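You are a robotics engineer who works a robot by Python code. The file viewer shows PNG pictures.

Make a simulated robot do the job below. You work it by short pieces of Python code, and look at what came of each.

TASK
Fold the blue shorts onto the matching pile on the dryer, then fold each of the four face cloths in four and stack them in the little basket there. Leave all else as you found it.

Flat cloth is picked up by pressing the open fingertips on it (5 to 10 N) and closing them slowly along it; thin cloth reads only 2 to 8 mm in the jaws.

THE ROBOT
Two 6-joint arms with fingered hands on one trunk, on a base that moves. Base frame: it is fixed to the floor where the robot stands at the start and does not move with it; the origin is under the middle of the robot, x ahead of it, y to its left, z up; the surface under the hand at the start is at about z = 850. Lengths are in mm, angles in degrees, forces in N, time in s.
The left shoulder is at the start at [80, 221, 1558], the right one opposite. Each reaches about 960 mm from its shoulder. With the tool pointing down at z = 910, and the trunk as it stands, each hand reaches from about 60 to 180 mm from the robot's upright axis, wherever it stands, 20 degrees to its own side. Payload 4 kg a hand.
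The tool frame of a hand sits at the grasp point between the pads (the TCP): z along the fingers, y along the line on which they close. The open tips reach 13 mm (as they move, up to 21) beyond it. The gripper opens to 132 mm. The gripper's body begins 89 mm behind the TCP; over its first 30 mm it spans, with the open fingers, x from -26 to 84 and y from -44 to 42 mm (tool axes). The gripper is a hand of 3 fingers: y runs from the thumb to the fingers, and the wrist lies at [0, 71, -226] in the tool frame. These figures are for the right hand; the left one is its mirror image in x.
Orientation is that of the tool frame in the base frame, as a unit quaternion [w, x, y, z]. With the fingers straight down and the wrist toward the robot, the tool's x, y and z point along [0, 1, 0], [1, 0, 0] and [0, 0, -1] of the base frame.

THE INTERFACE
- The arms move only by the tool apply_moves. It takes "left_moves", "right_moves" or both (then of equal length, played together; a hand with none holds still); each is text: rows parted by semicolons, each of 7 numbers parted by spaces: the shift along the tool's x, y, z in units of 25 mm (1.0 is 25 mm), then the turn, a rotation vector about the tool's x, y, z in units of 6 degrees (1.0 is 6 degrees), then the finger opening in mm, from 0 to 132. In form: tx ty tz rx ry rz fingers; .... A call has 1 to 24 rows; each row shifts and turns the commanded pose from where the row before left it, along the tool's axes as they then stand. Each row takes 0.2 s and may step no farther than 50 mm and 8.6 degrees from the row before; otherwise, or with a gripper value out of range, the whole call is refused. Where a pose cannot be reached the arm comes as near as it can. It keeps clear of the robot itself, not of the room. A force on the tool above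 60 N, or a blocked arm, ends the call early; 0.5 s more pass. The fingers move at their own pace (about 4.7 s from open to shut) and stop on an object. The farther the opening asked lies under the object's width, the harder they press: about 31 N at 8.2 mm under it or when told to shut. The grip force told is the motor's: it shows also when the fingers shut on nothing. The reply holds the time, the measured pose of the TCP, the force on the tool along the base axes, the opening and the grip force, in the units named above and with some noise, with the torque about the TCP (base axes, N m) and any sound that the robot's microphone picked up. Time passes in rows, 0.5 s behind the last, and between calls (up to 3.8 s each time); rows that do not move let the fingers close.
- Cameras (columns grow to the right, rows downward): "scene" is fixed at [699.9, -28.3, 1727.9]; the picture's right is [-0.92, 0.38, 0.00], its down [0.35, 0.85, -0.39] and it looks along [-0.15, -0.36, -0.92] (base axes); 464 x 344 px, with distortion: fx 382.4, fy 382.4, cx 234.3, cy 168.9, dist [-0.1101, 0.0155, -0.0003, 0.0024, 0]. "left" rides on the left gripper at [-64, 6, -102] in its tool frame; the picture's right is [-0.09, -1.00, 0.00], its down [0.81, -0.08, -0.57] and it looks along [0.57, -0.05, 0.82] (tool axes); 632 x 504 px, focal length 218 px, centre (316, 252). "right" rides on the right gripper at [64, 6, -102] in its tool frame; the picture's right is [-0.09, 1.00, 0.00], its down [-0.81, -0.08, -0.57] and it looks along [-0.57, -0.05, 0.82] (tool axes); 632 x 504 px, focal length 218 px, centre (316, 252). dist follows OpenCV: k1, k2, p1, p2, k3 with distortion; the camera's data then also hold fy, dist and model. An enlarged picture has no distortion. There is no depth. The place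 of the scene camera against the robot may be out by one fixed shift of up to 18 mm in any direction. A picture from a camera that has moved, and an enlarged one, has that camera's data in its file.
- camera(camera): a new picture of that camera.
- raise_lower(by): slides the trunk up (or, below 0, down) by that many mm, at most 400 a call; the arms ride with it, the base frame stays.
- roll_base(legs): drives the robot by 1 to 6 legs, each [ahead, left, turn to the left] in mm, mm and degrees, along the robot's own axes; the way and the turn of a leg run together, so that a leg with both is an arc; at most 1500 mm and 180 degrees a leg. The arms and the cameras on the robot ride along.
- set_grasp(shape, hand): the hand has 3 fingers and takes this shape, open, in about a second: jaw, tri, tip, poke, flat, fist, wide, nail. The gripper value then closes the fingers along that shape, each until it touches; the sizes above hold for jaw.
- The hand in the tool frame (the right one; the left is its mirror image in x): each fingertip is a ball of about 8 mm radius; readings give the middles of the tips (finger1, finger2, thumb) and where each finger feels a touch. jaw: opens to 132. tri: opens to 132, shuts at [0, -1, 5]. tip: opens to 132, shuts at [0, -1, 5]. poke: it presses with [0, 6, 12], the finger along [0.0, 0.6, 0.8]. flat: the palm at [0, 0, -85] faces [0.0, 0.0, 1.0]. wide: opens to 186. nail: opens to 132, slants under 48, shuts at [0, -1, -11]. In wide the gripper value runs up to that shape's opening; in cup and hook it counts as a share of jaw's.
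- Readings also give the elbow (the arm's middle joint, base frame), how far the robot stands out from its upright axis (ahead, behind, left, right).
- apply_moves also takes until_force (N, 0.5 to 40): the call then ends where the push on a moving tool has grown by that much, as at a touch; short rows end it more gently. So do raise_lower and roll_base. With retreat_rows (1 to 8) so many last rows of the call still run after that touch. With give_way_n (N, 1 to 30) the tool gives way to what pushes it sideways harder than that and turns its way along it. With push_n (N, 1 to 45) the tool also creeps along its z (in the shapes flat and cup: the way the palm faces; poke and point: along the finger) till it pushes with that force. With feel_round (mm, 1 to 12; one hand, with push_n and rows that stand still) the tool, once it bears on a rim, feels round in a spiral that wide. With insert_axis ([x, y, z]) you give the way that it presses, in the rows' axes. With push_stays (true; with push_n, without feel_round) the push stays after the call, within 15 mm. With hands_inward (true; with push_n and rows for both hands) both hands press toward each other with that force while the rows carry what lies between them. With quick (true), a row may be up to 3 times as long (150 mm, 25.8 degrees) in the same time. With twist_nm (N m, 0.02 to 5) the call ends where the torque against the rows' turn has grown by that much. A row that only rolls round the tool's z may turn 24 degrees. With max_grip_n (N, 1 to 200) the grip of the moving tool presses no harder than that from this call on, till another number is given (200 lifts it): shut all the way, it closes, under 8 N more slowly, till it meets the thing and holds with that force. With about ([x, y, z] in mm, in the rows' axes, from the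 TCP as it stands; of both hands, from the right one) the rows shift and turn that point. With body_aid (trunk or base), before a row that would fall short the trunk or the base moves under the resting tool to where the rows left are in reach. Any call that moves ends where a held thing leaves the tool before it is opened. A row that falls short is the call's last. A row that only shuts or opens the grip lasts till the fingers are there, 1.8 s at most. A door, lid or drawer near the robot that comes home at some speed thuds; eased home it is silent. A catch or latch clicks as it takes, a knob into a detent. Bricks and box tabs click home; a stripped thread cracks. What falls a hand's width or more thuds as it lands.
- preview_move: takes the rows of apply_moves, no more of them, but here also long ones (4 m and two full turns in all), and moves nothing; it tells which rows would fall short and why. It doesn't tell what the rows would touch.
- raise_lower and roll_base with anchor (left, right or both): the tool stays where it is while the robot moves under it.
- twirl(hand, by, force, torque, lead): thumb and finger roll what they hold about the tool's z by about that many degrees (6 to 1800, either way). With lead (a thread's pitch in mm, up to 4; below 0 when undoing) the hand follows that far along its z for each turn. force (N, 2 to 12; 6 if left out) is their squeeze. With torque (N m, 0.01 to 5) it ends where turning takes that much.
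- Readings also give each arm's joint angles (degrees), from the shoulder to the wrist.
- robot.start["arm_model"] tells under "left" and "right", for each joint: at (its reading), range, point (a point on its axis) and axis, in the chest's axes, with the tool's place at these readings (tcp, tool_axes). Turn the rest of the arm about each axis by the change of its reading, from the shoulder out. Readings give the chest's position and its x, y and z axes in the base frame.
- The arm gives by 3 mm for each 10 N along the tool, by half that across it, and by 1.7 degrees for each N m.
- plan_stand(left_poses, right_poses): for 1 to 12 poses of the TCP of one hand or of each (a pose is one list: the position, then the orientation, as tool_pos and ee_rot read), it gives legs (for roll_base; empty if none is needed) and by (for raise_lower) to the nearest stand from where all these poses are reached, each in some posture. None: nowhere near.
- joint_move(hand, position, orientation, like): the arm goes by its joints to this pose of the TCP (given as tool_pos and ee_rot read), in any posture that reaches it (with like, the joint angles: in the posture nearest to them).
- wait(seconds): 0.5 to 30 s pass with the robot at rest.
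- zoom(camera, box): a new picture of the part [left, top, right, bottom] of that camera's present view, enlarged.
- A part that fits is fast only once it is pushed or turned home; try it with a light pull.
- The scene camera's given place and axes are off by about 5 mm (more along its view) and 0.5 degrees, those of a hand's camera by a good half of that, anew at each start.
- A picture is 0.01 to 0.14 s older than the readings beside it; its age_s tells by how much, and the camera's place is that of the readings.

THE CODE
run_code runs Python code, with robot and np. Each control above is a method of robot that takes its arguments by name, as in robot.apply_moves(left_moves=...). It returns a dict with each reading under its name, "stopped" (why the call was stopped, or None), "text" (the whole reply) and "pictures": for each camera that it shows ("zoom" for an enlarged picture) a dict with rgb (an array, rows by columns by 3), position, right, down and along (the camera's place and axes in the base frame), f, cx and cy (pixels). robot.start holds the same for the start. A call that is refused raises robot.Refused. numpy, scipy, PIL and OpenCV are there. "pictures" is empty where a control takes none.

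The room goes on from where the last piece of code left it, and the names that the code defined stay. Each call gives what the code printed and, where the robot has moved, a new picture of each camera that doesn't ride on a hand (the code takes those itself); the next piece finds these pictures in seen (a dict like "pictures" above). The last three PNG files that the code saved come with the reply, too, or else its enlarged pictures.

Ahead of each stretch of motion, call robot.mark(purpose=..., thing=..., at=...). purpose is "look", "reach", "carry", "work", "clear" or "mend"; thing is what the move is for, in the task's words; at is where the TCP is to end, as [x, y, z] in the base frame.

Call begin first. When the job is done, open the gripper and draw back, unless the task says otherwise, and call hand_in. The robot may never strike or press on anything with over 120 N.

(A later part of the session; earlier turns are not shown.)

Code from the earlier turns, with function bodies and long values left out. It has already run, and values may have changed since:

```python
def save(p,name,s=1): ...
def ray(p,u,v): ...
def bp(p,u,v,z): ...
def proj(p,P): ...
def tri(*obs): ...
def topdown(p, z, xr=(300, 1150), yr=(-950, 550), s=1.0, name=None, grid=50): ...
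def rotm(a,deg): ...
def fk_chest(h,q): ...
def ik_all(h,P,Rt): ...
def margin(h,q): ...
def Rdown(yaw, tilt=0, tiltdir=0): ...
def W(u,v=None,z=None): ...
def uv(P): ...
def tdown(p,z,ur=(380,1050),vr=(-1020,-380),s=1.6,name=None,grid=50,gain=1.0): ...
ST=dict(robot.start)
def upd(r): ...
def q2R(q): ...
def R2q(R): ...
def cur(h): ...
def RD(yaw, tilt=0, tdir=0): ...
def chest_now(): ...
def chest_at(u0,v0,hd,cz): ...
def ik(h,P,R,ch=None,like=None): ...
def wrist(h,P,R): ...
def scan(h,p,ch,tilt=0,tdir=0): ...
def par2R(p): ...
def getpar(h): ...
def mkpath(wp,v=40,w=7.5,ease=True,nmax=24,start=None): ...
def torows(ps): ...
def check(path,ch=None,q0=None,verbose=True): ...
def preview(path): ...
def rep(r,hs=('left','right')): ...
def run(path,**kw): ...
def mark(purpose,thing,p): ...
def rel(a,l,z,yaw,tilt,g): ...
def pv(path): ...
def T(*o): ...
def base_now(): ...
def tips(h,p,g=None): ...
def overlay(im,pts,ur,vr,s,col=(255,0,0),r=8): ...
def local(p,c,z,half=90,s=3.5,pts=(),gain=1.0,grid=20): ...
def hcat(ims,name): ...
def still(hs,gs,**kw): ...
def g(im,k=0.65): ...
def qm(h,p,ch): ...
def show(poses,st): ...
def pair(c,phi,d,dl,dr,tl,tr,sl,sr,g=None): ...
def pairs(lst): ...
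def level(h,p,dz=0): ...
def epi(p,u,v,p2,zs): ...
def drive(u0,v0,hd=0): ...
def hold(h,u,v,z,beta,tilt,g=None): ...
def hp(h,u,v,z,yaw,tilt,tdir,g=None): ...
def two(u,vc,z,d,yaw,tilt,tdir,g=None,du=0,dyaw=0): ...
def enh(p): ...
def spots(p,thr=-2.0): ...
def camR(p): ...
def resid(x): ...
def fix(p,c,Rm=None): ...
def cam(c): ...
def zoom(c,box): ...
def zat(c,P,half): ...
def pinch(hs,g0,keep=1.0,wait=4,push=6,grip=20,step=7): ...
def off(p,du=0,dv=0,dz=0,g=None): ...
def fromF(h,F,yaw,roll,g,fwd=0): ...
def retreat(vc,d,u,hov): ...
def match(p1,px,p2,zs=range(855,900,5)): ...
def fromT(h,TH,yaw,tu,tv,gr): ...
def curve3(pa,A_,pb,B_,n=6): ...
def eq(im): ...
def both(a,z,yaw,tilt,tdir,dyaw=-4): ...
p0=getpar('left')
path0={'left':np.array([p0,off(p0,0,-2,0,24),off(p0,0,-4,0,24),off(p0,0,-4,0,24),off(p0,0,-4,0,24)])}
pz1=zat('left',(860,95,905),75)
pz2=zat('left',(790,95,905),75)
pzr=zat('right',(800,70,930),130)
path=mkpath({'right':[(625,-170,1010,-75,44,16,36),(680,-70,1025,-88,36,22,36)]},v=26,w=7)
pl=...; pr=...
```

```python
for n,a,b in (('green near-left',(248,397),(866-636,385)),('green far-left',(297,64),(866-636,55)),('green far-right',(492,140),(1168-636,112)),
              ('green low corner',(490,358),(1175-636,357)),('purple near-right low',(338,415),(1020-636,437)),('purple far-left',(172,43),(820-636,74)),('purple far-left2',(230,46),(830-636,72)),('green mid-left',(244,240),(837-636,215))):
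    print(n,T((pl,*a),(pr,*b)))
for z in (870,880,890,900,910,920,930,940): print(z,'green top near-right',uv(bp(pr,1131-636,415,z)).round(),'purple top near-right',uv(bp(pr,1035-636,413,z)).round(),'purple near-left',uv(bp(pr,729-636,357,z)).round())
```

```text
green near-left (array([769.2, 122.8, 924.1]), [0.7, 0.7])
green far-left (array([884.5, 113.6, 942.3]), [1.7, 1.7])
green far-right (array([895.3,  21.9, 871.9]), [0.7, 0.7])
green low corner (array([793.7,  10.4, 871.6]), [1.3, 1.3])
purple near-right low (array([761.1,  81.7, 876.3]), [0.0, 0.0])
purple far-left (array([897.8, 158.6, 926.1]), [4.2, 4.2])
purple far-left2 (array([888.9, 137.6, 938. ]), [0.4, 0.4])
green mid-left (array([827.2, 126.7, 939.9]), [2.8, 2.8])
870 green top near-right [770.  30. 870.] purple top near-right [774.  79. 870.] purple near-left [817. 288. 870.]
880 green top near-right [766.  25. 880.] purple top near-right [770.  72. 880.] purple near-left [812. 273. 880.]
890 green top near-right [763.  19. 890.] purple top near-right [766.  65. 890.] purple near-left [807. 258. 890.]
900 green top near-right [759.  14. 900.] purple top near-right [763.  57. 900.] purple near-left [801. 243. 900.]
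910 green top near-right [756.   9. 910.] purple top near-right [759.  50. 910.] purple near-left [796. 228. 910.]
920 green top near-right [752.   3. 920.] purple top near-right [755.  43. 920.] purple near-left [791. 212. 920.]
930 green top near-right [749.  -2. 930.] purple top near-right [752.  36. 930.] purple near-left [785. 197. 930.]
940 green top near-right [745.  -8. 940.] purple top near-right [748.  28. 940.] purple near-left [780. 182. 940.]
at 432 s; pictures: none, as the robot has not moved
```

```python
print('purple top near edge'); _=curve3(pl,[(232,379),(247,379)],pr,[(729-636,357),(790-636,358),(820-636,367),(860-636,380)],2)
print('green near edge'); _=curve3(pl,[(250,400),(290,402),(340,398),(378,392)],pr,[(866-636,385),(890-636,372),(930-636,364),(965-636,362),(1000-636,372),(1040-636,393),(1085-636,405),(1131-636,415)],6)
print('green far edge'); _=curve3(pl,[(297,64),(330,70),(375,92),(410,92),(455,118),(490,135)],pr,[(866-636,55),(900-636,60),(940-636,70),(1000-636,70),(1060-636,84),(1110-636,100),(1168-636,112)],7)
print('purple low near edge'); _=curve3(pl,[(240,413),(338,415)],pr,[(775-636,388),(850-636,405),(920-636,424),(1020-636,437)],3)
pr2=zat('right',(790,130,920),55); pl2=zat('left',(825,135,925),60); hcat([eq(pl2['rgb']),eq(pr2['rgb'])],'a.png')
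```

```text
purple top near edge
(array([774.5, 130.4, 920.3]), [0.5, 0.5])
(array([773.7, 124.8, 925.5]), [2.0, 2.0])
green near edge
(array([768.4, 121.7, 925.2]), [1.0, 1.0])
(array([768.2, 112. , 930.4]), [0.0, 0.0])
(array([769.2, 102.3, 933.3]), [0.1, 0.1])
(array([770.8,  92.6, 932.6]), [0.1, 0.1])
(array([772.7,  82.7, 930.2]), [0.1, 0.1])
(array([774.9,  71.6, 922. ]), [0.0, 0.0])
green far edge
(array([884.5, 113.6, 942.3]), [1.7, 1.7])
(array([879.4, 102.8, 947.3]), [0.0, 0.0])
(array([876.2,  91.9, 946.2]), [0.0, 0.0])
(array([885.5,  77.3, 925.3]), [0.0, 0.0])
(array([885.7,  63.9, 919.5]), [0.0, 0.0])
(array([882.7,  50.3, 915. ]), [0.0, 0.0])
(array([895.1,  24.7, 875.5]), [0.0, 0.0])
purple low near edge
(array([761.6, 126. , 919.7]), [0.0, 0.0])
(array([760.9, 105.7, 894.5]), [0.0, 0.0])
(array([761.1,  81.7, 876.3]), [0.0, 0.0])
at 432 s; pictures: a.png
```

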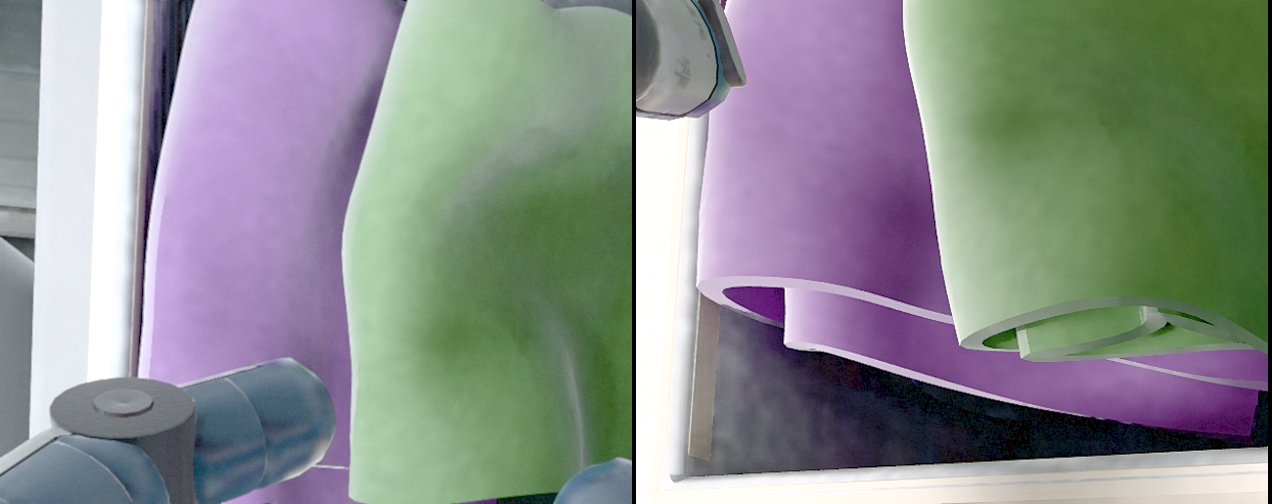

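```python
path=mkpath({'left':[(812,112,985,90,27,8,40),(826,114,950,90,24,10,40)]},v=18,w=5); check(path)
p2=mkpath({'left':[(826,110,932,90,22,10,40),(826,100,913,90,20,8,40)]},v=6,w=3,start={'left':path['left'][-1]}); check(p2)
if pv(path):
    mark('mend','stack of face cloths in the basket',p2['left'][-1]); r=run(path)
    p2=mkpath({'left':[(826,110,932,90,22,10,40),(826,100,913,90,20,8,40)]},v=6,w=3); r=run(p2,until_force=5)
    pr=zat('right',(830,90,900),105); pl=cam('left'); hcat([eq(pl['rgb']),eq(pr['rgb'])],'a.png')
    print([uv(t).round() for t in tips('left',getpar('left'))])
```

```text
left 8 rows, max [14.9  1.8] margins [25, 27, 28, 30, 32, 34, 35, 36] jump 5 end q [ -5.  44.   0.  58.  29. -78.  86.]
left 9 rows, max [5.6 0.8] margins [36, 37, 37, 38, 38, 39, 40, 40, 40] jump 28 end q [ -5.  47.   0.  47.  32. -74.  85.]
preview: every row is in reach
t 433.5 stopped: None chest 1376.6
  left [826.2 113.9 950.   90.   24.2  10.1] w 39.6 gf 0.1 F [ 1.3 -0.5 -0.5]
   > left joints allow a turn about the tool's z of: [70.0, -70.0]
   > stops so far: 1
t 436.1 stopped: None chest 1376.6
  left [826.3 100.2 913.8  90.1  19.9   8.1] w 40.0 gf 0.0 F [ 0.6 -0.1  2.9]
   > left joints allow a turn about the tool's z of: [30.0, -70.0]
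   > stops so far: 1
[array([816., 129., 909.]), array([839., 128., 917.]), array([828.,  73., 906.])]
at 436 s; pictures: scene, a.png
```

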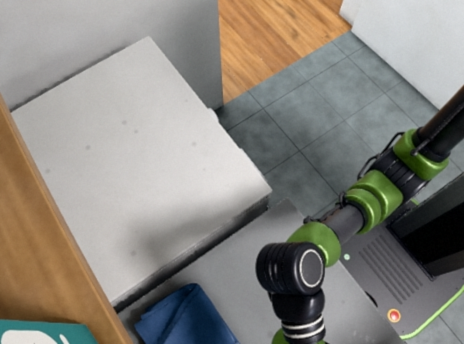

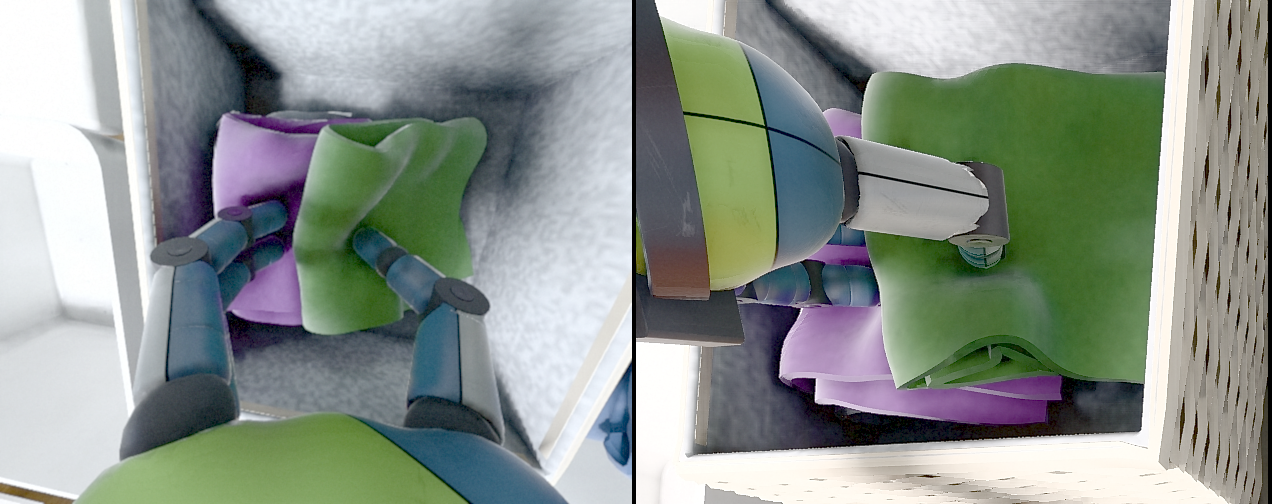

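```python
pl2=zat('left',(828,100,905),75); pr2=zat('right',(800,95,905),65); hcat([eq(pl2['rgb']),eq(pr2['rgb'])],'a.png')
print('green near-left',T((pl,305,328),(pr,897-636,387)),'far-left',T((pl,325,128),(pr,868-636,78)))
print('purple near-left',T((pl,228,315),(pr,780-636,378)),'purple far-left',T((pl,224,114),(pr,828-636,111)))
for z in (905,915,925): print(z,'green apex mid',uv(bp(pl,295,243,z)).round(),'purple left',uv(bp(pl,213,170,z)).round())
print(ST['left_fingertips'],[ (k,ST[k]) for k in ST if 'touch' in k and 'left' in k])
```

```text
green near-left (array([769.2, 101.7, 914.7]), [0.7, 0.7]) far-left (array([877.3, 101.9, 938.5]), [0.7, 0.7])
purple near-left (array([773.8, 150.8, 924.9]), [2.6, 2.6]) purple far-left (array([888.2, 152.1, 916.4]), [4.4, 4.4])
905 green apex mid [821. 115. 905.] purple left [858. 168. 905.]
915 green apex mid [823. 114. 915.] purple left [858. 163. 915.]
925 green apex mid [826. 112. 925.] purple left [857. 157. 925.]
[[-11.4, 27.5, 4.4], [11.4, 27.4, 4.9], [-1.0, -28.4, 3.9]] [('left_touch', [None, None, [4.9, -27.0, 14.3]])]
at 436 s; pictures: a.png
```

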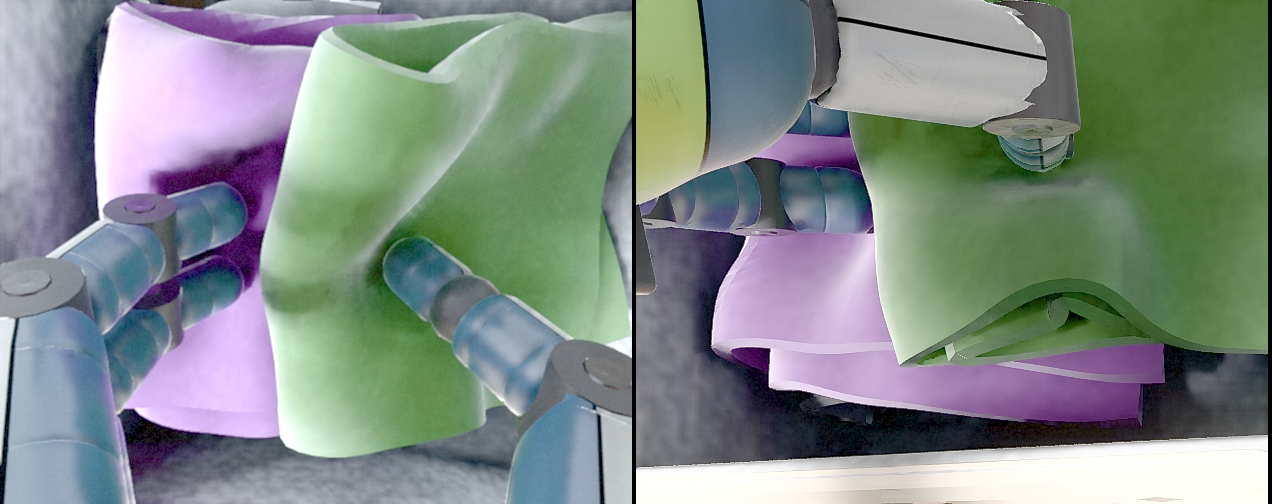

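```python
p0=getpar('left')
L=[p0]+[np.array(off(p0,0,dv,dz,gr)) for dv,dz,gr in ((-2.5,0.5,34),(-5,1.5,28),(-7.5,3,22),(-10,5,16),(-12,7,9),(-12,8,0),(-12,8,0),(-12,8,0),(-12,8,0))]
mark('mend','green face cloth',L[-1]); r=run({'left':np.array(L)},max_grip_n=15); print(ST['left_fingertips'])
pl2=zat('left',(828,95,915),85); pr2=zat('right',(815,95,910),85); hcat([eq(pl2['rgb']),eq(pr2['rgb'])],'a.png')
```

```text
t 439.2 stopped: None chest 1376.6
  left [826.3  87.7 920.9  90.1  19.9   8.2] w 6.6 gf 15.8 F [ 0.7 -0.2 -0.6]
   > left_mean force: [0.66, 0.17, -0.43]
   > right_mean force: [-0.78, 0.08, -0.19]
   > left joints allow a turn about the tool's z of: [30.0, -70.0]
   > stops so far: 1
[[-12.6, 6.0, 5.9], [11.6, 8.3, 6.0], [0.2, -18.5, 4.2]]
at 439 s; pictures: scene, a.png
```

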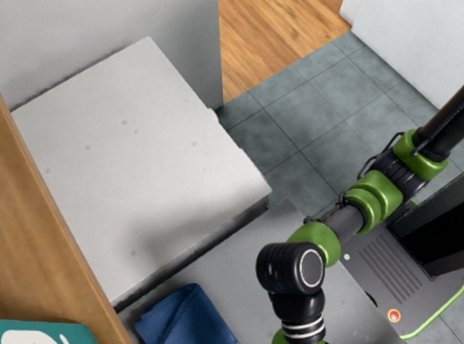

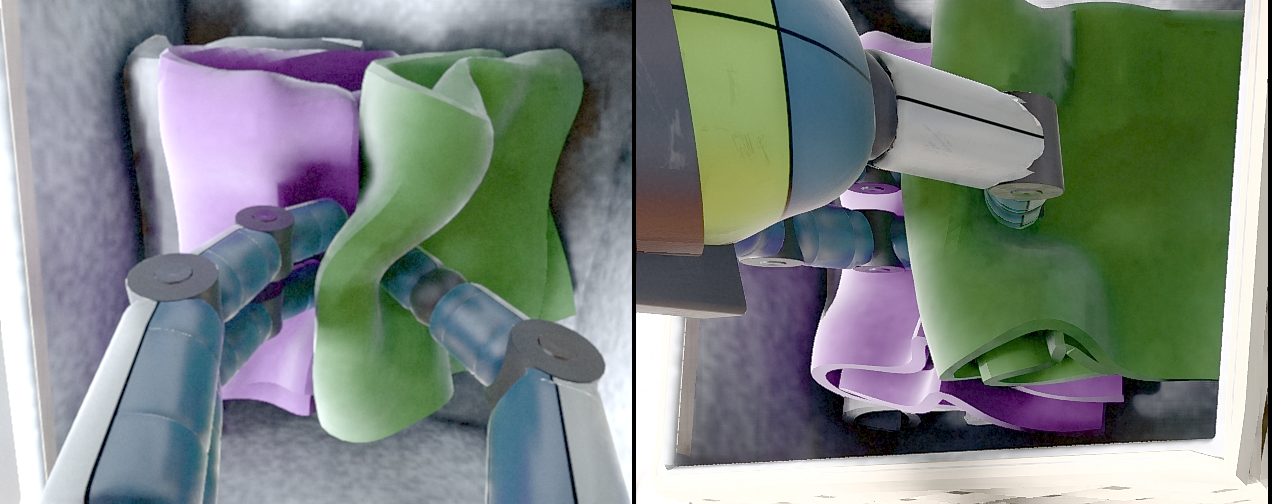

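```python
path=mkpath({'left':[(826,86,955,90,22,6,0)]},v=9,w=5); check(path); r=run(path)
pl2=zat('left',(828,95,925),95); pr2=zat('right',(815,95,915),95); hcat([eq(pl2['rgb']),eq(pr2['rgb'])],'a.png')
```

```text
left 6 rows, max [8.1 0.7] margins [40, 39, 38, 37, 36, 36] jump 2 end q [ -6.  46.   0.  56.  33. -79.  88.]
t 441.2 stopped: None chest 1376.6
  left [825.5  86.2 955.1  90.2  21.8   5.8] w 6.6 gf 14.9 F [ 0.7 -0.4 -0.2]
   > left joints allow a turn about the tool's z of: [60.0, -70.0]
   > stops so far: 1
at 441 s; pictures: scene, a.png
```

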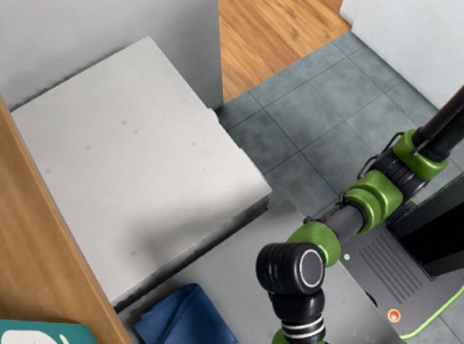

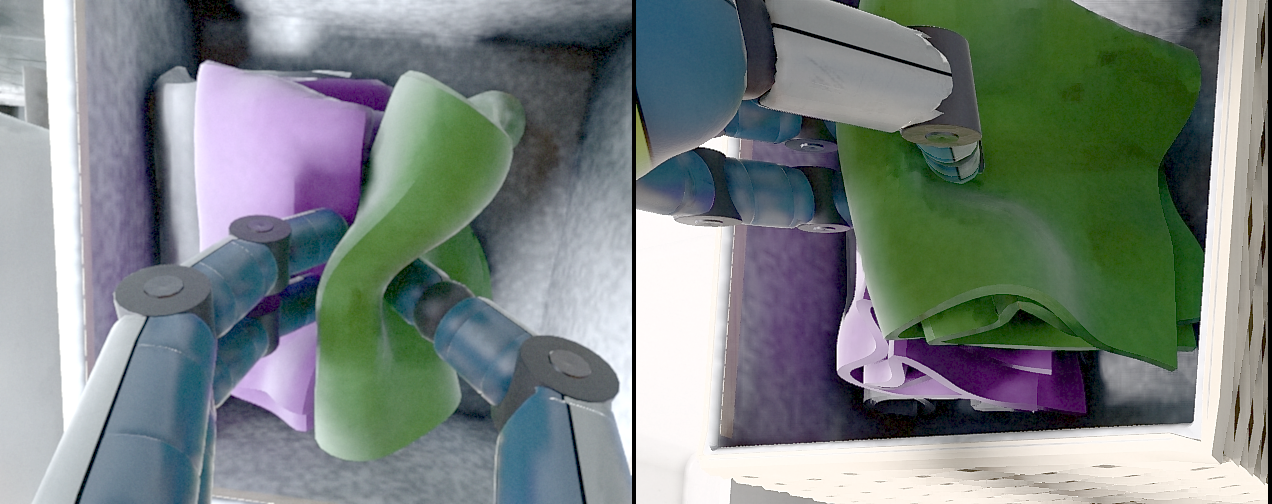

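```python
path=mkpath({'left':[(820,88,1010,90,29,3,0),(805,120,1062,90,37,2,0),(795,190,1072,90,39,4,0),(800,240,1055,90,37,6,0)]},v=18,w=5); check(path)
print([uv(wrist('left',p)).round() if False else uv(W(p[:3])+par2R(p)@np.array([0,71,-226.])).round() for p in path['left'][::3]])
if pv(path):
    mark('mend','green face cloth',path['left'][-1]); r=run(path)
    pl=cam('left'); pl2=zat('left',(828,95,895),110); pr2=zat('right',(828,95,890),100); hcat([eq(pl2['rgb']),eq(pr2['rgb'])],'a.png'); hcat([g(pl['rgb'],1.4),g(cam('right')['rgb'],1.4)],'b.png')
```

```text
left 16 rows, max [17.3  2.4] margins [35, 34, 33, 32, 32, 31, 30, 29, 28, 27, 26, 25, 24, 24, 23, 23] jump 5 end q [  9.  36.   0.  85.  39. -91.  79.]
[array([ 740.,  135., 1171.]), array([ 721.,  144., 1198.]), array([ 688.,  161., 1231.]), array([ 661.,  201., 1248.]), array([ 651.,  246., 1252.]), array([ 660.,  284., 1243.])]
preview: every row is in reach
t 444.9 stopped: None chest 1376.6
  left [ 800.9  240.3 1055.7   89.6   37.2    5.7] w 6.4 gf 15.0 F [ 1.3 -0.3 -1.9]
   > left joints allow a turn about the tool's z of: [40.0, -80.0]
   > stops so far: 1
at 445 s; pictures: scene, a.png, b.png
```

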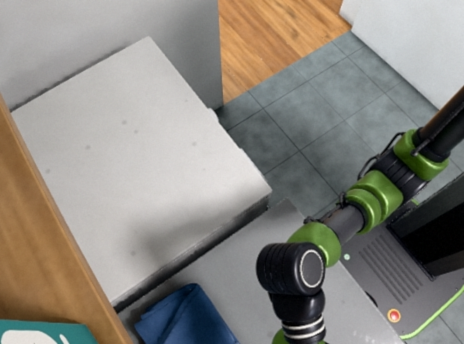

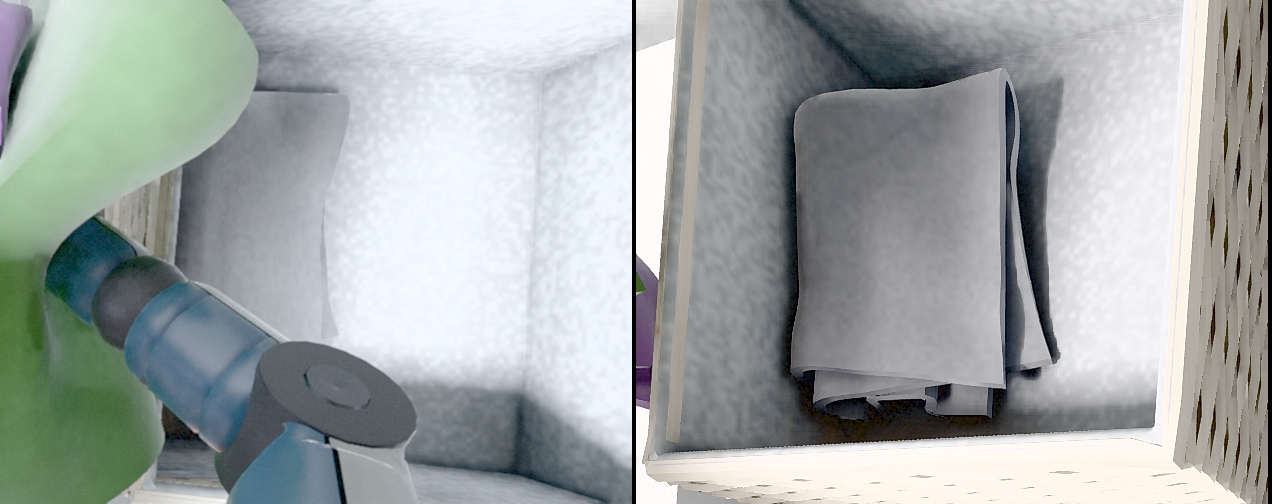

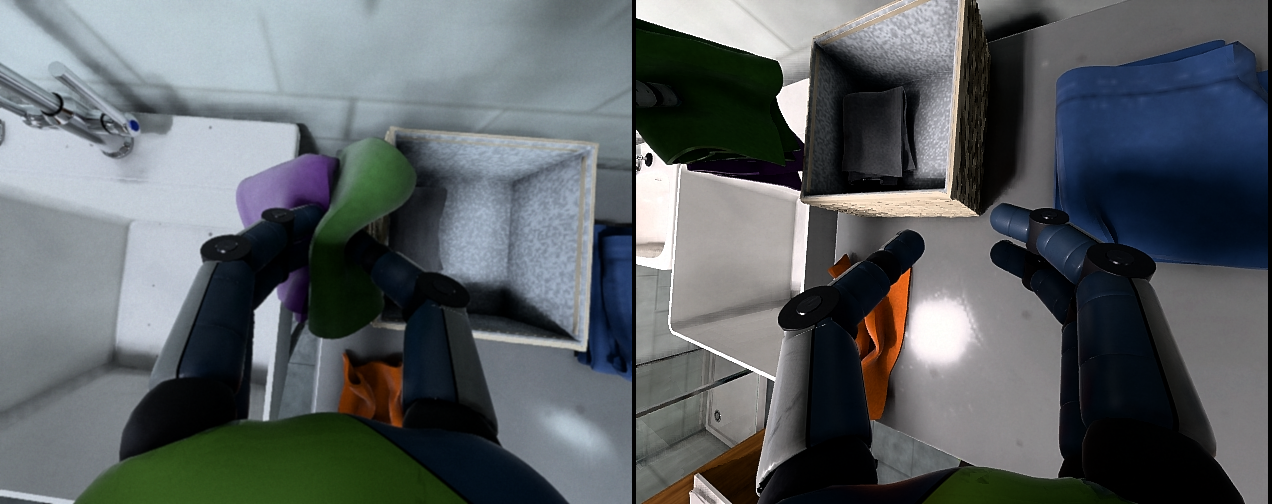

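```python
pl2=zoom('left',(210,120,440,350)); pr2=zoom('right',(0,0,240,230)); hcat([eq(pl2['rgb']),eq(pr2['rgb'])],'a.png')
pr3=zoom('right',(30,110,200,230)); pl3=zoom('left',(230,140,370,270)); hcat([eq(pl3['rgb']),eq(pr3['rgb'])],'b.png')
print(ST['left_fingertips'],ST['left_touch'])
```

```text
[[-12.6, 6.0, 5.9], [11.6, 7.8, 5.0], [0.2, -18.5, 4.2]] [None, None, [4.9, -27.0, 14.3]]
at 449 s; pictures: a.png, b.png
```

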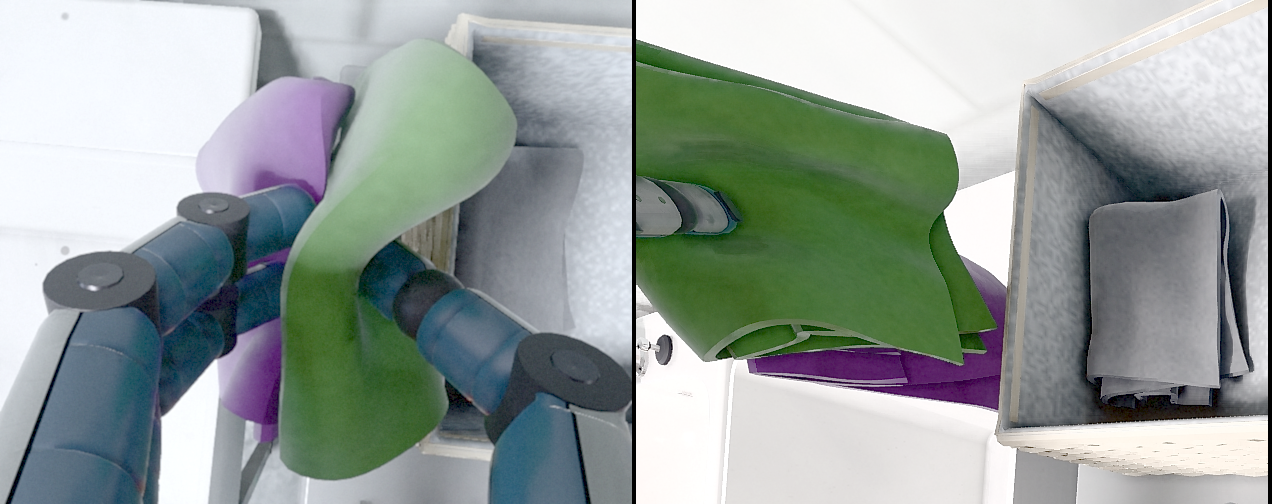

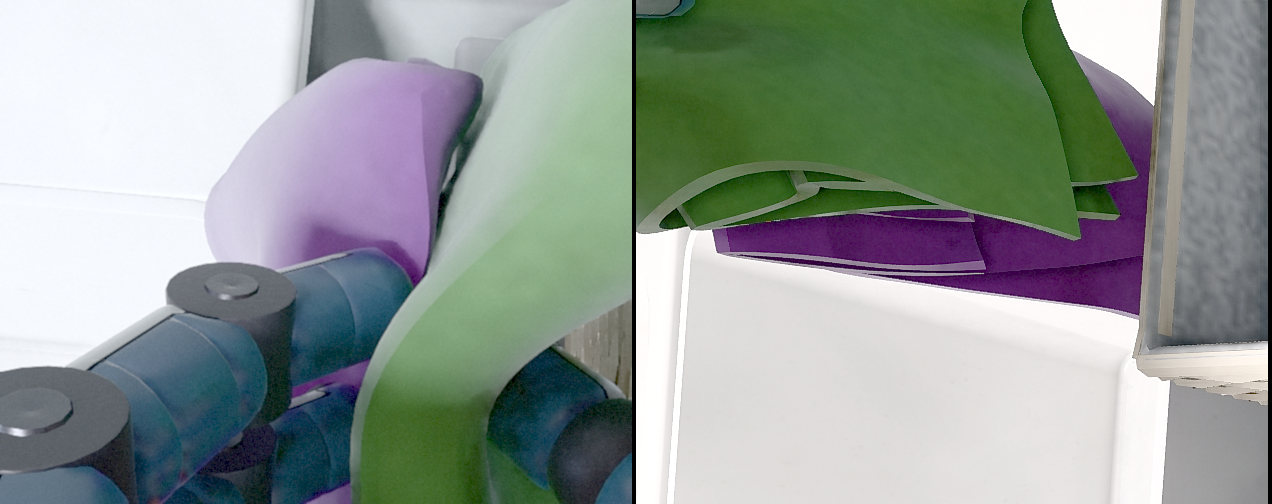

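```python
def R2par(Rr):
    z=Rr[:,2]; t=np.degrees(np.arccos(np.clip(-z[2],-1,1))); d=np.arctan2(z[1],z[0])
    R0=rotm(np.cross([0,0,-1],[np.cos(d),np.sin(d),0]),-t)@Rr if t>1e-4 else Rr
    return np.degrees(np.arctan2(R0[1,1],R0[0,1])),t*np.cos(d),t*np.sin(d)
def ridge(hx,beta,inc=20):
    """tool attitude: ridge line level with heading hx, hand leaned by beta about it (z toward the fingers' side)"""
    e=np.array([np.cos(np.radians(hx)),np.sin(np.radians(hx)),0]); z=np.array([0,0,-1.]); y=np.cross(z,e)
    R0=np.c_[e,y,z]; R1=rotm(y,-inc)@R0
    if R1[2,0]>0: R1=rotm(y,inc)@R0
    R2=rotm(e,beta)@R1
    if R2[:,2]@y<0 and beta>0 or R2[:,2]@y>0 and beta<0: R2=rotm(e,-beta)@R1
    return R2par(R2)
print(np.round(ridge(180,8),1))
q0=np.array(ST['left_joint angles'])
for hx in (0,15,30,45):
  for beta in (20,35,50):
    a=ridge(hx,beta); o=[]
    for P in ((570,-60,1040),(570,-10,955),(570,-90,887)):
        q=ik('left',W(P),par2R((*P,*a,0)),None,like=np.array([-5,12,0,73,4,-70,-72.])); o.append(None if q is None else int(margin('left',q)))
    print(hx,beta,np.round(a),o,None if q is None else np.round(q))
for z in (880,900,920): print(z,uv(bp(pr3,985-636,270,z)).round())
print('green tail',[uv(bp(pr3,1078-636,238,z)).round() for z in (940,950,960)])
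```

```text
[88.6 20.1  7.7]
0 20 [-94. -20. -19.] [-26, -17, -4] [ -27.   39.    0.   57.  -13. -120.  -77.]
0 35 [-96. -21. -33.] [-23, -13, 0] [ -22.   34.    0.   64.   -0. -115.  -80.]
0 50 [-99. -23. -48.] [-17, -7, 6] [ -17.   31.    0.   67.   13. -109.  -84.]
15 20 [-79. -15. -24.] [-31, -21, -9] [ -26.   36.    0.   62.   -7. -124.  -62.]
15 35 [-81. -12. -38.] [-25, -15, -2] [ -21.   30.    0.   72.    4. -118.  -64.]
15 50 [-84. -10. -52.] [-17, -7, 5] [ -17.   24.    0.   77.   16. -109.  -68.]
30 20 [-64.  -8. -27.] [-34, -25, -11] [ -25.   33.    0.   67.    1. -127.  -45.]
30 35 [-66.  -2. -40.] [-26, -17, -3] [ -21.   25.    0.   79.    9. -119.  -48.]
30 50 [-69.   4. -53.] [-15, -6, 7] [ -17.   18.    0.   86.   17. -108.  -52.]
45 20 [-49.  -1. -28.] [-35, -26, -13] [ -24.   30.    0.   73.    8. -128.  -27.]
45 35 [-51.   9. -39.] [-26, -16, -3] [ -22.   21.    0.   85.   13. -118.  -31.]
45 50 [-54.  18. -50.] [-13, -3, 10] [ -19.   13.    0.   93.   18. -105.  -35.]
880 [804. 415. 880.]
900 [793. 374. 900.]
920 [783. 332. 920.]
green tail [array([782., 232., 940.]), array([776., 214., 950.]), array([771., 196., 960.])]
at 449 s; pictures: none, as the robot has not moved
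```

```python
b=base_now(); print(b)
def mg(h,p,cz=1377,like=None):
    q=ik(h,W(p[:3]),par2R(p),chest_at(b[0],b[1],b[2],cz),like=np.array([-5,12,0,73,4,-70,-72.]) if like is None else like); return -99 if q is None else int(margin(h,q))
for cz in (1377,1480):
  print('chest',cz)
  for a in ((-50,25,-32),(-60,20,-40),(-70,15,-35),(-80,15,-25),(-80,5,-35),(-40,28,-42),(-90,12,-20)):
    xz=uv(par2R((0,0,0,*a,0))[:,0])
    print(a,'x',xz.round(2),[mg('left',(*P,*a,0),cz) for P in ((580,-200,1030),(580,-150,1000),(580,-100,950),(580,-30,950))])
```

```text
[ 25.35486328 -19.09295441   0.        ]
chest 1377
(-50, 25, -32) x [ 0.77  0.64 -0.02] [-10, -9, -3, -5]
(-60, 20, -40) x [ 0.87  0.48 -0.04] [-6, -5, 0, -2]
(-70, 15, -35) x [0.94 0.35 0.03] [-10, -8, -3, -5]
(-80, 15, -25) x [0.96 0.21 0.17] [-11, -9, -4, -4]
(-80, 5, -35) x [ 0.99  0.17 -0.02] [-11, -10, -5, -6]
(-40, 28, -42) x [ 0.7   0.68 -0.22] [-2, -1, 3, 0]
(-90, 12, -20) x [0.98 0.04 0.2 ] [-10, -8, -3, -3]
chest 1480
(-50, 25, -32) x [ 0.77  0.64 -0.02] [4, 6, 12, 10]
(-60, 20, -40) x [ 0.87  0.48 -0.04] [7, 9, 15, 13]
(-70, 15, -35) x [0.94 0.35 0.03] [4, 6, 12, 11]
(-80, 15, -25) x [0.96 0.21 0.17] [2, 4, 10, 10]
(-80, 5, -35) x [ 0.99  0.17 -0.02] [2, 4, 10, 8]
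(-40, 28, -42) x [ 0.7   0.68 -0.22] [12, 13, 18, 15]
(-90, 12, -20) x [0.98 0.04 0.2 ] [2, 4, 10, 11]
at 449 s; pictures: none, as the robot has not moved
```

```python
path=mkpath({'left':[(715,226,1085,90,39,4,0),(622,180,1090,82,42,0,0),(595,60,1085,55,52,-18,0),(592,-60,1080,30,54,-30,0)],
             'right':[(655,-130,1012,-88,35,22,30),(625,-210,995,-88,33,24,20),(600,-280,980,-88,32,26,10),(585,-320,970,-88,30,28,0)]},v=22,w=6.5,nmax=48); check(path)
if pv(path):
    mark('mend','purple and green face cloths',path['left'][-1]); r=run(path)
    pl=cam('left'); pr=cam('right'); hcat([g(pl['rgb'],1.4),g(pr['rgb'],1.4)],'b.png')
    ps=zat('scene',(592,-60,1000),150); hcat([eq(ps['rgb'])],'a.png')
```

```text
left 23 rows, max [20.9  5.1] margins [22, 21, 19, 17, 16, 15, 13, 12, 10, 9, 9, 10, 11, 12, 12, 13, 14, 14, 15, 15, 15, 16, 16] jump 5 end q [-18.   9.   0. 124.  40. -99.  48.]
right 23 rows, max [19.7  0.7] margins [33, 33, 31, 30, 28, 27, 25, 23, 21, 19, 17, 15, 14, 12, 11, 10, 9, 8, 7, 6, 5, 4, 4] jump 3 end q [  32.   13.    0.   99.   79. -111.   76.]
preview: every row is in reach
t 455.5 stopped: None chest 1376.6
  left [ 592.2  -60.6 1079.1   29.9   53.8  -30.1] w 6.6 gf 14.7 F [ 0.6 -0.2 -2.6]
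  right [ 584.9 -319.9  968.7  -88.2   29.8   28.1] w 0.0 gf 2.9 F [-0.3  0.2  0.1]
   > left joints allow a turn about the tool's z of: [50.0, -110.0]
   > right joints allow a turn about the tool's z of: [100.0, 0.0]
   > stops so far: 1
at 456 s; pictures: scene, b.png, a.png
```

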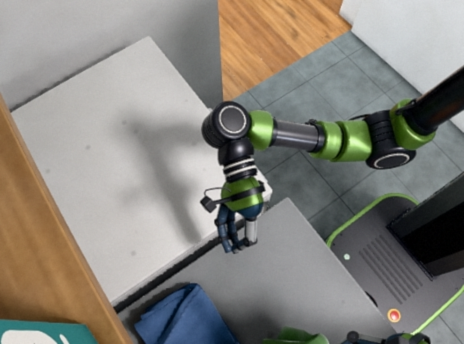

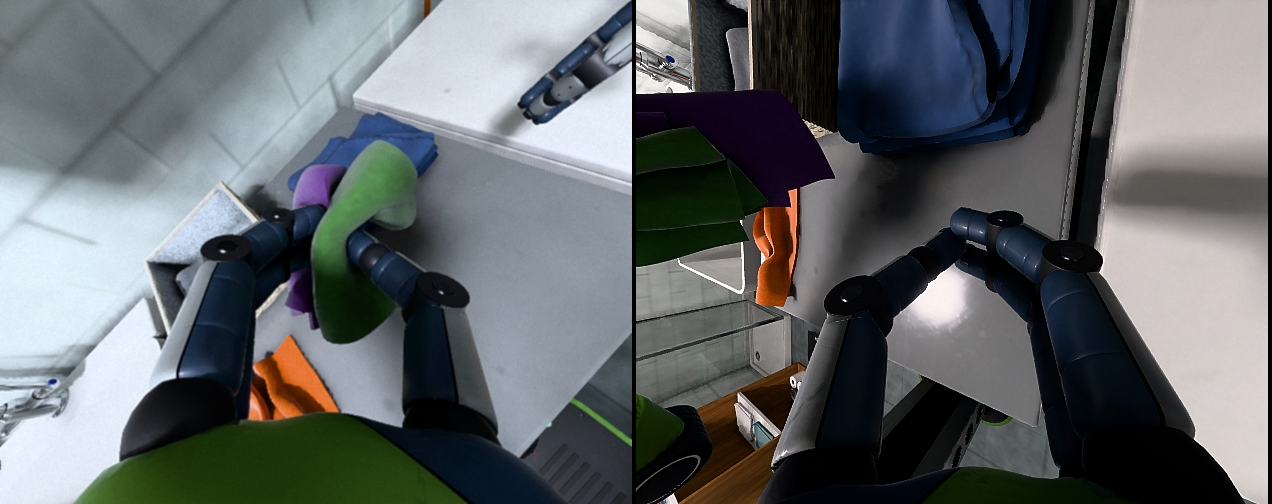

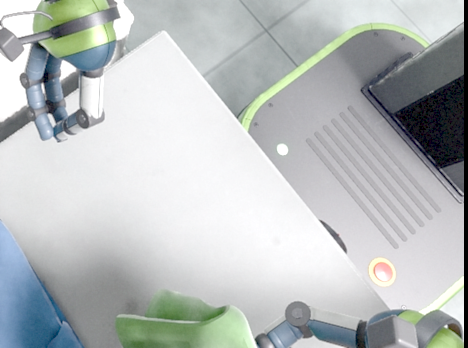

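```python
r=robot.raise_lower(by=130,anchor='both'); rep(r)
path=mkpath({'left':[(585,-90,1062,-20,40,-36,0),(575,-115,1042,-72,13,-32,0)]},v=22,w=7.5); check(path)
if pv(path):
    r=run(path)
    pl=cam('left'); pr=cam('right'); hcat([g(pl['rgb'],1.4),g(pr['rgb'],1.6)],'b.png')
    ps=zat('scene',(580,-115,960),150); hcat([eq(ps['rgb'])],'a.png')
```

```text
t 458.2 stopped: None chest 1504.1
  left [ 592.3  -60.6 1078.5   30.    53.9  -30.1] w 6.6 gf 15.2 F [ 0.5 -0.5 -2.9]
  right [ 584.7 -319.9  968.1  -88.2   29.8   28.1] w 0.0 gf 2.3 F [-0.  -0.2  0. ]
   > stops so far: 1
left 16 rows, max [5.4 6.9] margins [31, 29, 25, 22, 19, 16, 13, 10, 8, 6, 4, 2, 1, 0, 0, 0] jump 7 end q [ -29.   22.    0.   91.   -6. -115.  -44.]
preview: every row is in reach
t 462.5 stopped: None chest 1504.0
  left [ 575.2 -114.7 1041.4  -71.8   13.3  -31.4] w 6.8 gf 14.9 F [ 0.3 -0.4 -2. ]
   > left joints allow a turn about the tool's z of: [130.0, 0.0]
   > stops so far: 1
at 463 s; pictures: scene, b.png, a.png
```

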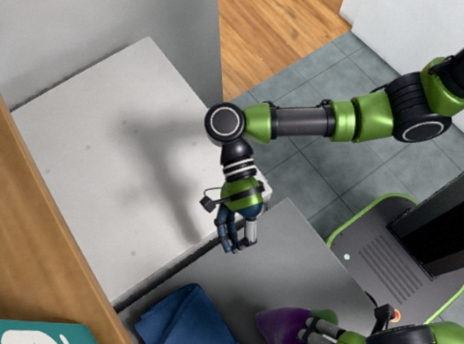

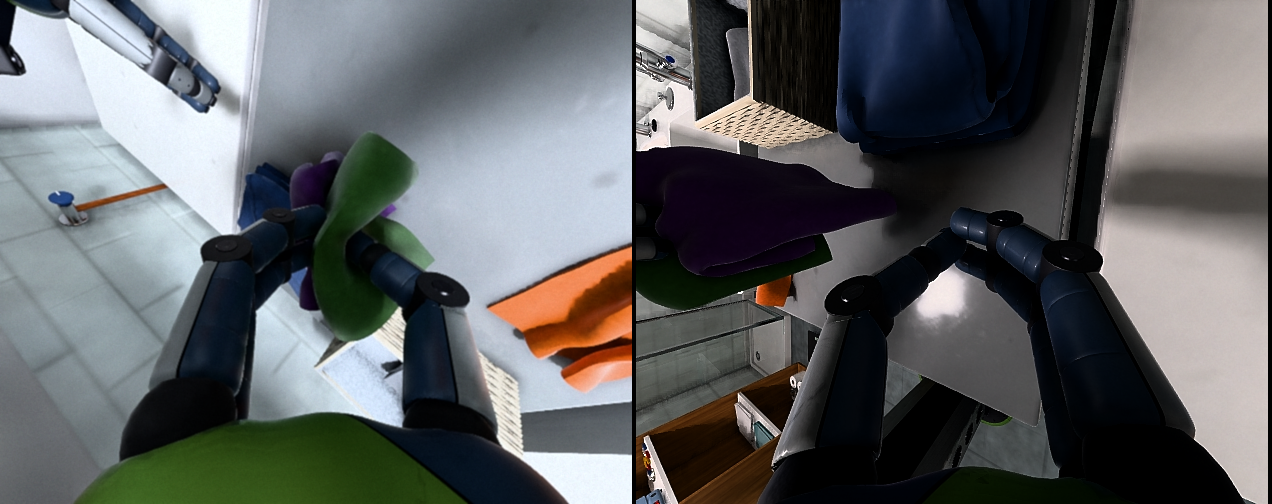

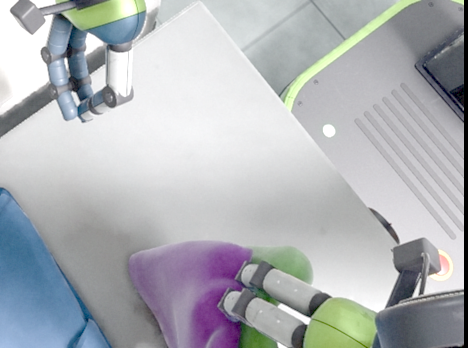

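```python
pr2=zoom('right',(0,100,290,330)); ps2=zoom('scene',(235,275,335,344)); pl2=zoom('left',(260,110,460,300))
hcat([eq(pr2['rgb']),eq(pl2['rgb'])],'a.png'); hcat([eq(ps2['rgb'])],'b.png')
print(T((pr,896-636,203),(ps,131,262)))
for z in (855,870,885): print(z,uv(bp(pr,896-636,203,z)).round(),uv(bp(ps,131,262,z)).round())
```

```text
(array([ 621.3, -186.8,  872.8]), [2.7, 2.7])
855 [ 621. -169.  855.] [ 623. -187.  855.]
870 [ 619. -183.  870.] [ 624. -187.  870.]
885 [ 617. -197.  885.] [ 625. -187.  885.]
at 463 s; pictures: a.png, b.png
```

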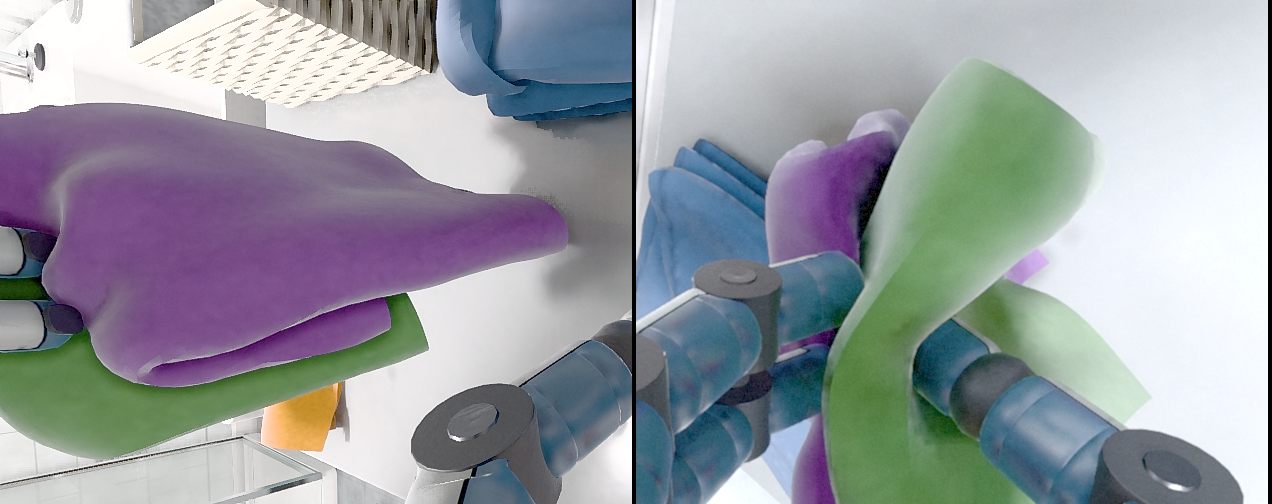

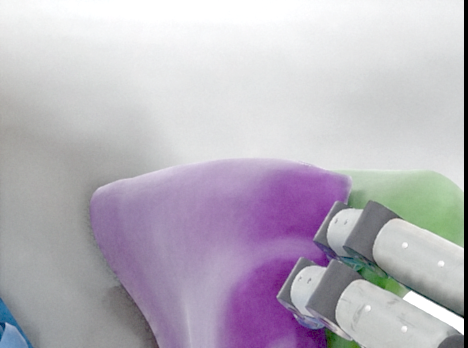

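```python
path=mkpath({'left':[(562,-100,1015,-73,12,-32,0),(546,-62,982,-75,11,-32,0),(536,-25,953,-78,10,-31,0)],
             'right':[(575,-305,962,-88,26,29,0),(562,-280,950,-88,22,30,0),(552,-255,938,-88,18,30,0)]},v=12,w=6); check(path)
if pv(path):
    mark('mend','purple face cloth',path['left'][-1]); r=run(path)
    pl=cam('left'); pr=cam('right'); pr2=zat('right',(560,-90,890),130); hcat([g(pl['rgb'],1.4),eq(pr2['rgb'])],'b.png')
    ps=zat('scene',(570,-130,860),120); hcat([eq(ps['rgb']),tdown(ps,856,(440,700),(-260,0),2,grid=20,gain=1.5)],'a.png')
```

```text
left 14 rows, max [11.   0.8] margins [0, 0, 1, 2, 3, 3, 4, 5, 6, 7, 8, 9, 9, 10] jump 1 end q [ -22.    9.    0.   94.   -8. -105.  -57.]
right 14 rows, max [6.8 1.3] margins [9, 9, 9, 9, 9, 9, 9, 9, 9, 9, 10, 10, 10, 10] jump 1 end q [  25.    8.    0.   80.   70. -104.   64.]
preview: every row is in reach
t 466.9 stopped: None chest 1504.0
  left [536.3 -25.  953.6 -78.2   9.8 -31.2] w 6.8 gf 14.8 F [-0.5 -0.9 -0.8]
  right [ 552.3 -254.5  938.6  -87.9   18.5   30.3] w 0.0 gf 3.0 F [ 0.1 -0.2  0.1]
   > left joints allow a turn about the tool's z of: [110.0, -20.0]
   > right joints allow a turn about the tool's z of: [100.0, -20.0]
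   > stops so far: 1
at 467 s; pictures: scene, b.png, a.png
```

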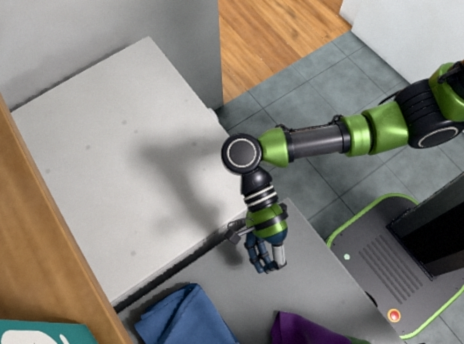

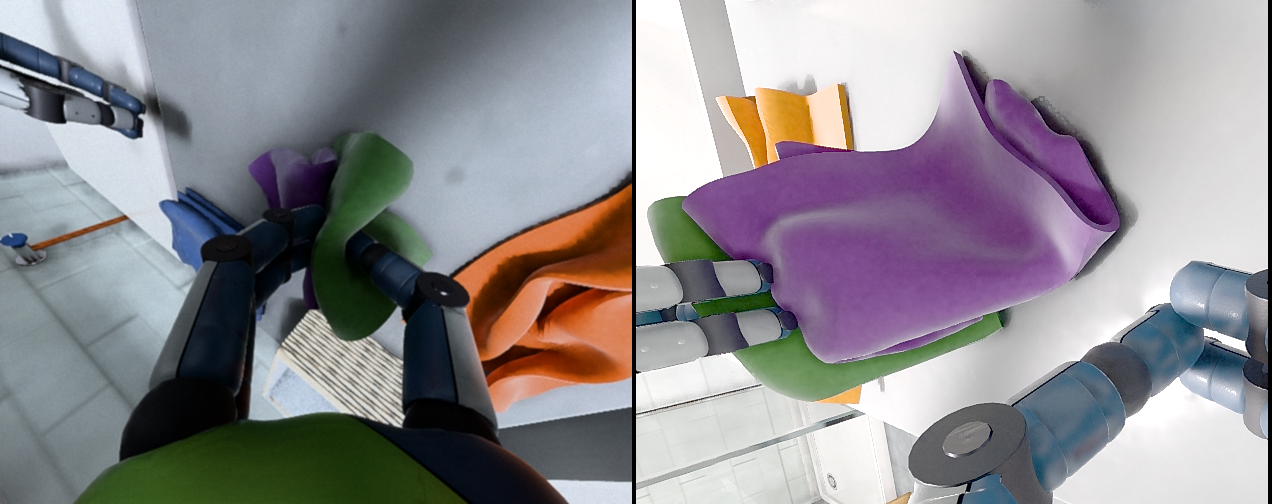

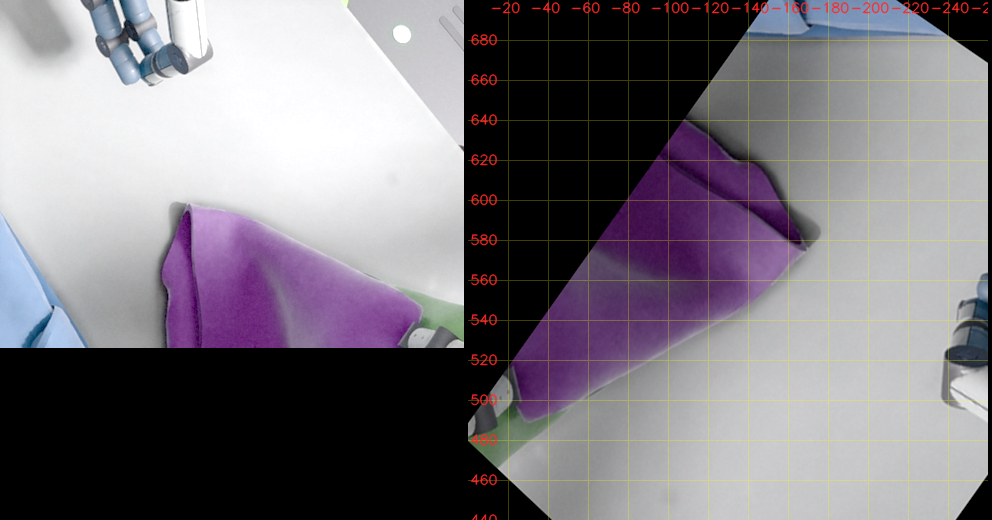

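```python
B=fromT('right',(586,-127,869),-88,12,28,0); print(B.round(1),[uv(t).round() for t in tips('right',B)])
path=mkpath({'right':[(575,-170,912,-88,14,29,0),tuple(B)]},v=18,w=6); check(path)
if pv(path):
    mark('mend','purple face cloth',B); r=run(path)
    r=robot.apply_moves(right_moves='; '.join(['0 0 0 0 0 0 0']*4),push_n=9,push_stays=True); rep(r)
    print([uv(t).round() for t in tips('right',getpar('right'))])
    pl=cam('left'); pr=cam('right'); hcat([g(pl['rgb'],1.4),eq(pr['rgb'])],'b.png')
    ps=zat('scene',(570,-130,860),120); hcat([eq(ps['rgb'])],'a.png')
```

```text
[ 585.9 -135.9  868.8  -88.    12.    28.     0. ] [array([ 599., -141.,  863.]), array([ 576., -140.,  858.]), array([ 586., -127.,  869.])]
right 11 rows, max [16.2  0.8] margins [11, 12, 14, 16, 18, 20, 22, 24, 26, 27, 28] jump 4 end q [  7.  13.   0.  63.  69. -86.  63.]
preview: every row is in reach
t 469.7 stopped: None chest 1504.0
  right [ 586.3 -136.2  869.5  -88.    11.8   27.8] w 0.0 gf 19.9 F [-0.4 -1.2  4.1]
   > right joints allow a turn about the tool's z of: [90.0, -260.0]
   > stops so far: 1
t 470.9 stopped: None chest 1504.0
  left [536.1 -24.7 953.6 -78.2   9.8 -31.2] w 6.8 gf 14.7 F [-0.9 -0.7 -1. ]
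  right [ 586.5 -135.1  868.5  -88.    11.8   27.8] w 0.0 gf 19.9 F [-0.4 -2.1  6.6]
   > left_mean force: [-0.32, -0.68, -1.05]
   > right_mean force: [0.0, -1.81, 5.79]
   > right_still pressing with: 9
   > right joints allow a turn about the tool's z of: [90.0, -260.0]
   > stops so far: 1
[array([ 600., -140.,  863.]), array([ 576., -140.,  858.]), array([ 587., -126.,  869.])]
at 471 s; pictures: scene, b.png, a.png
```

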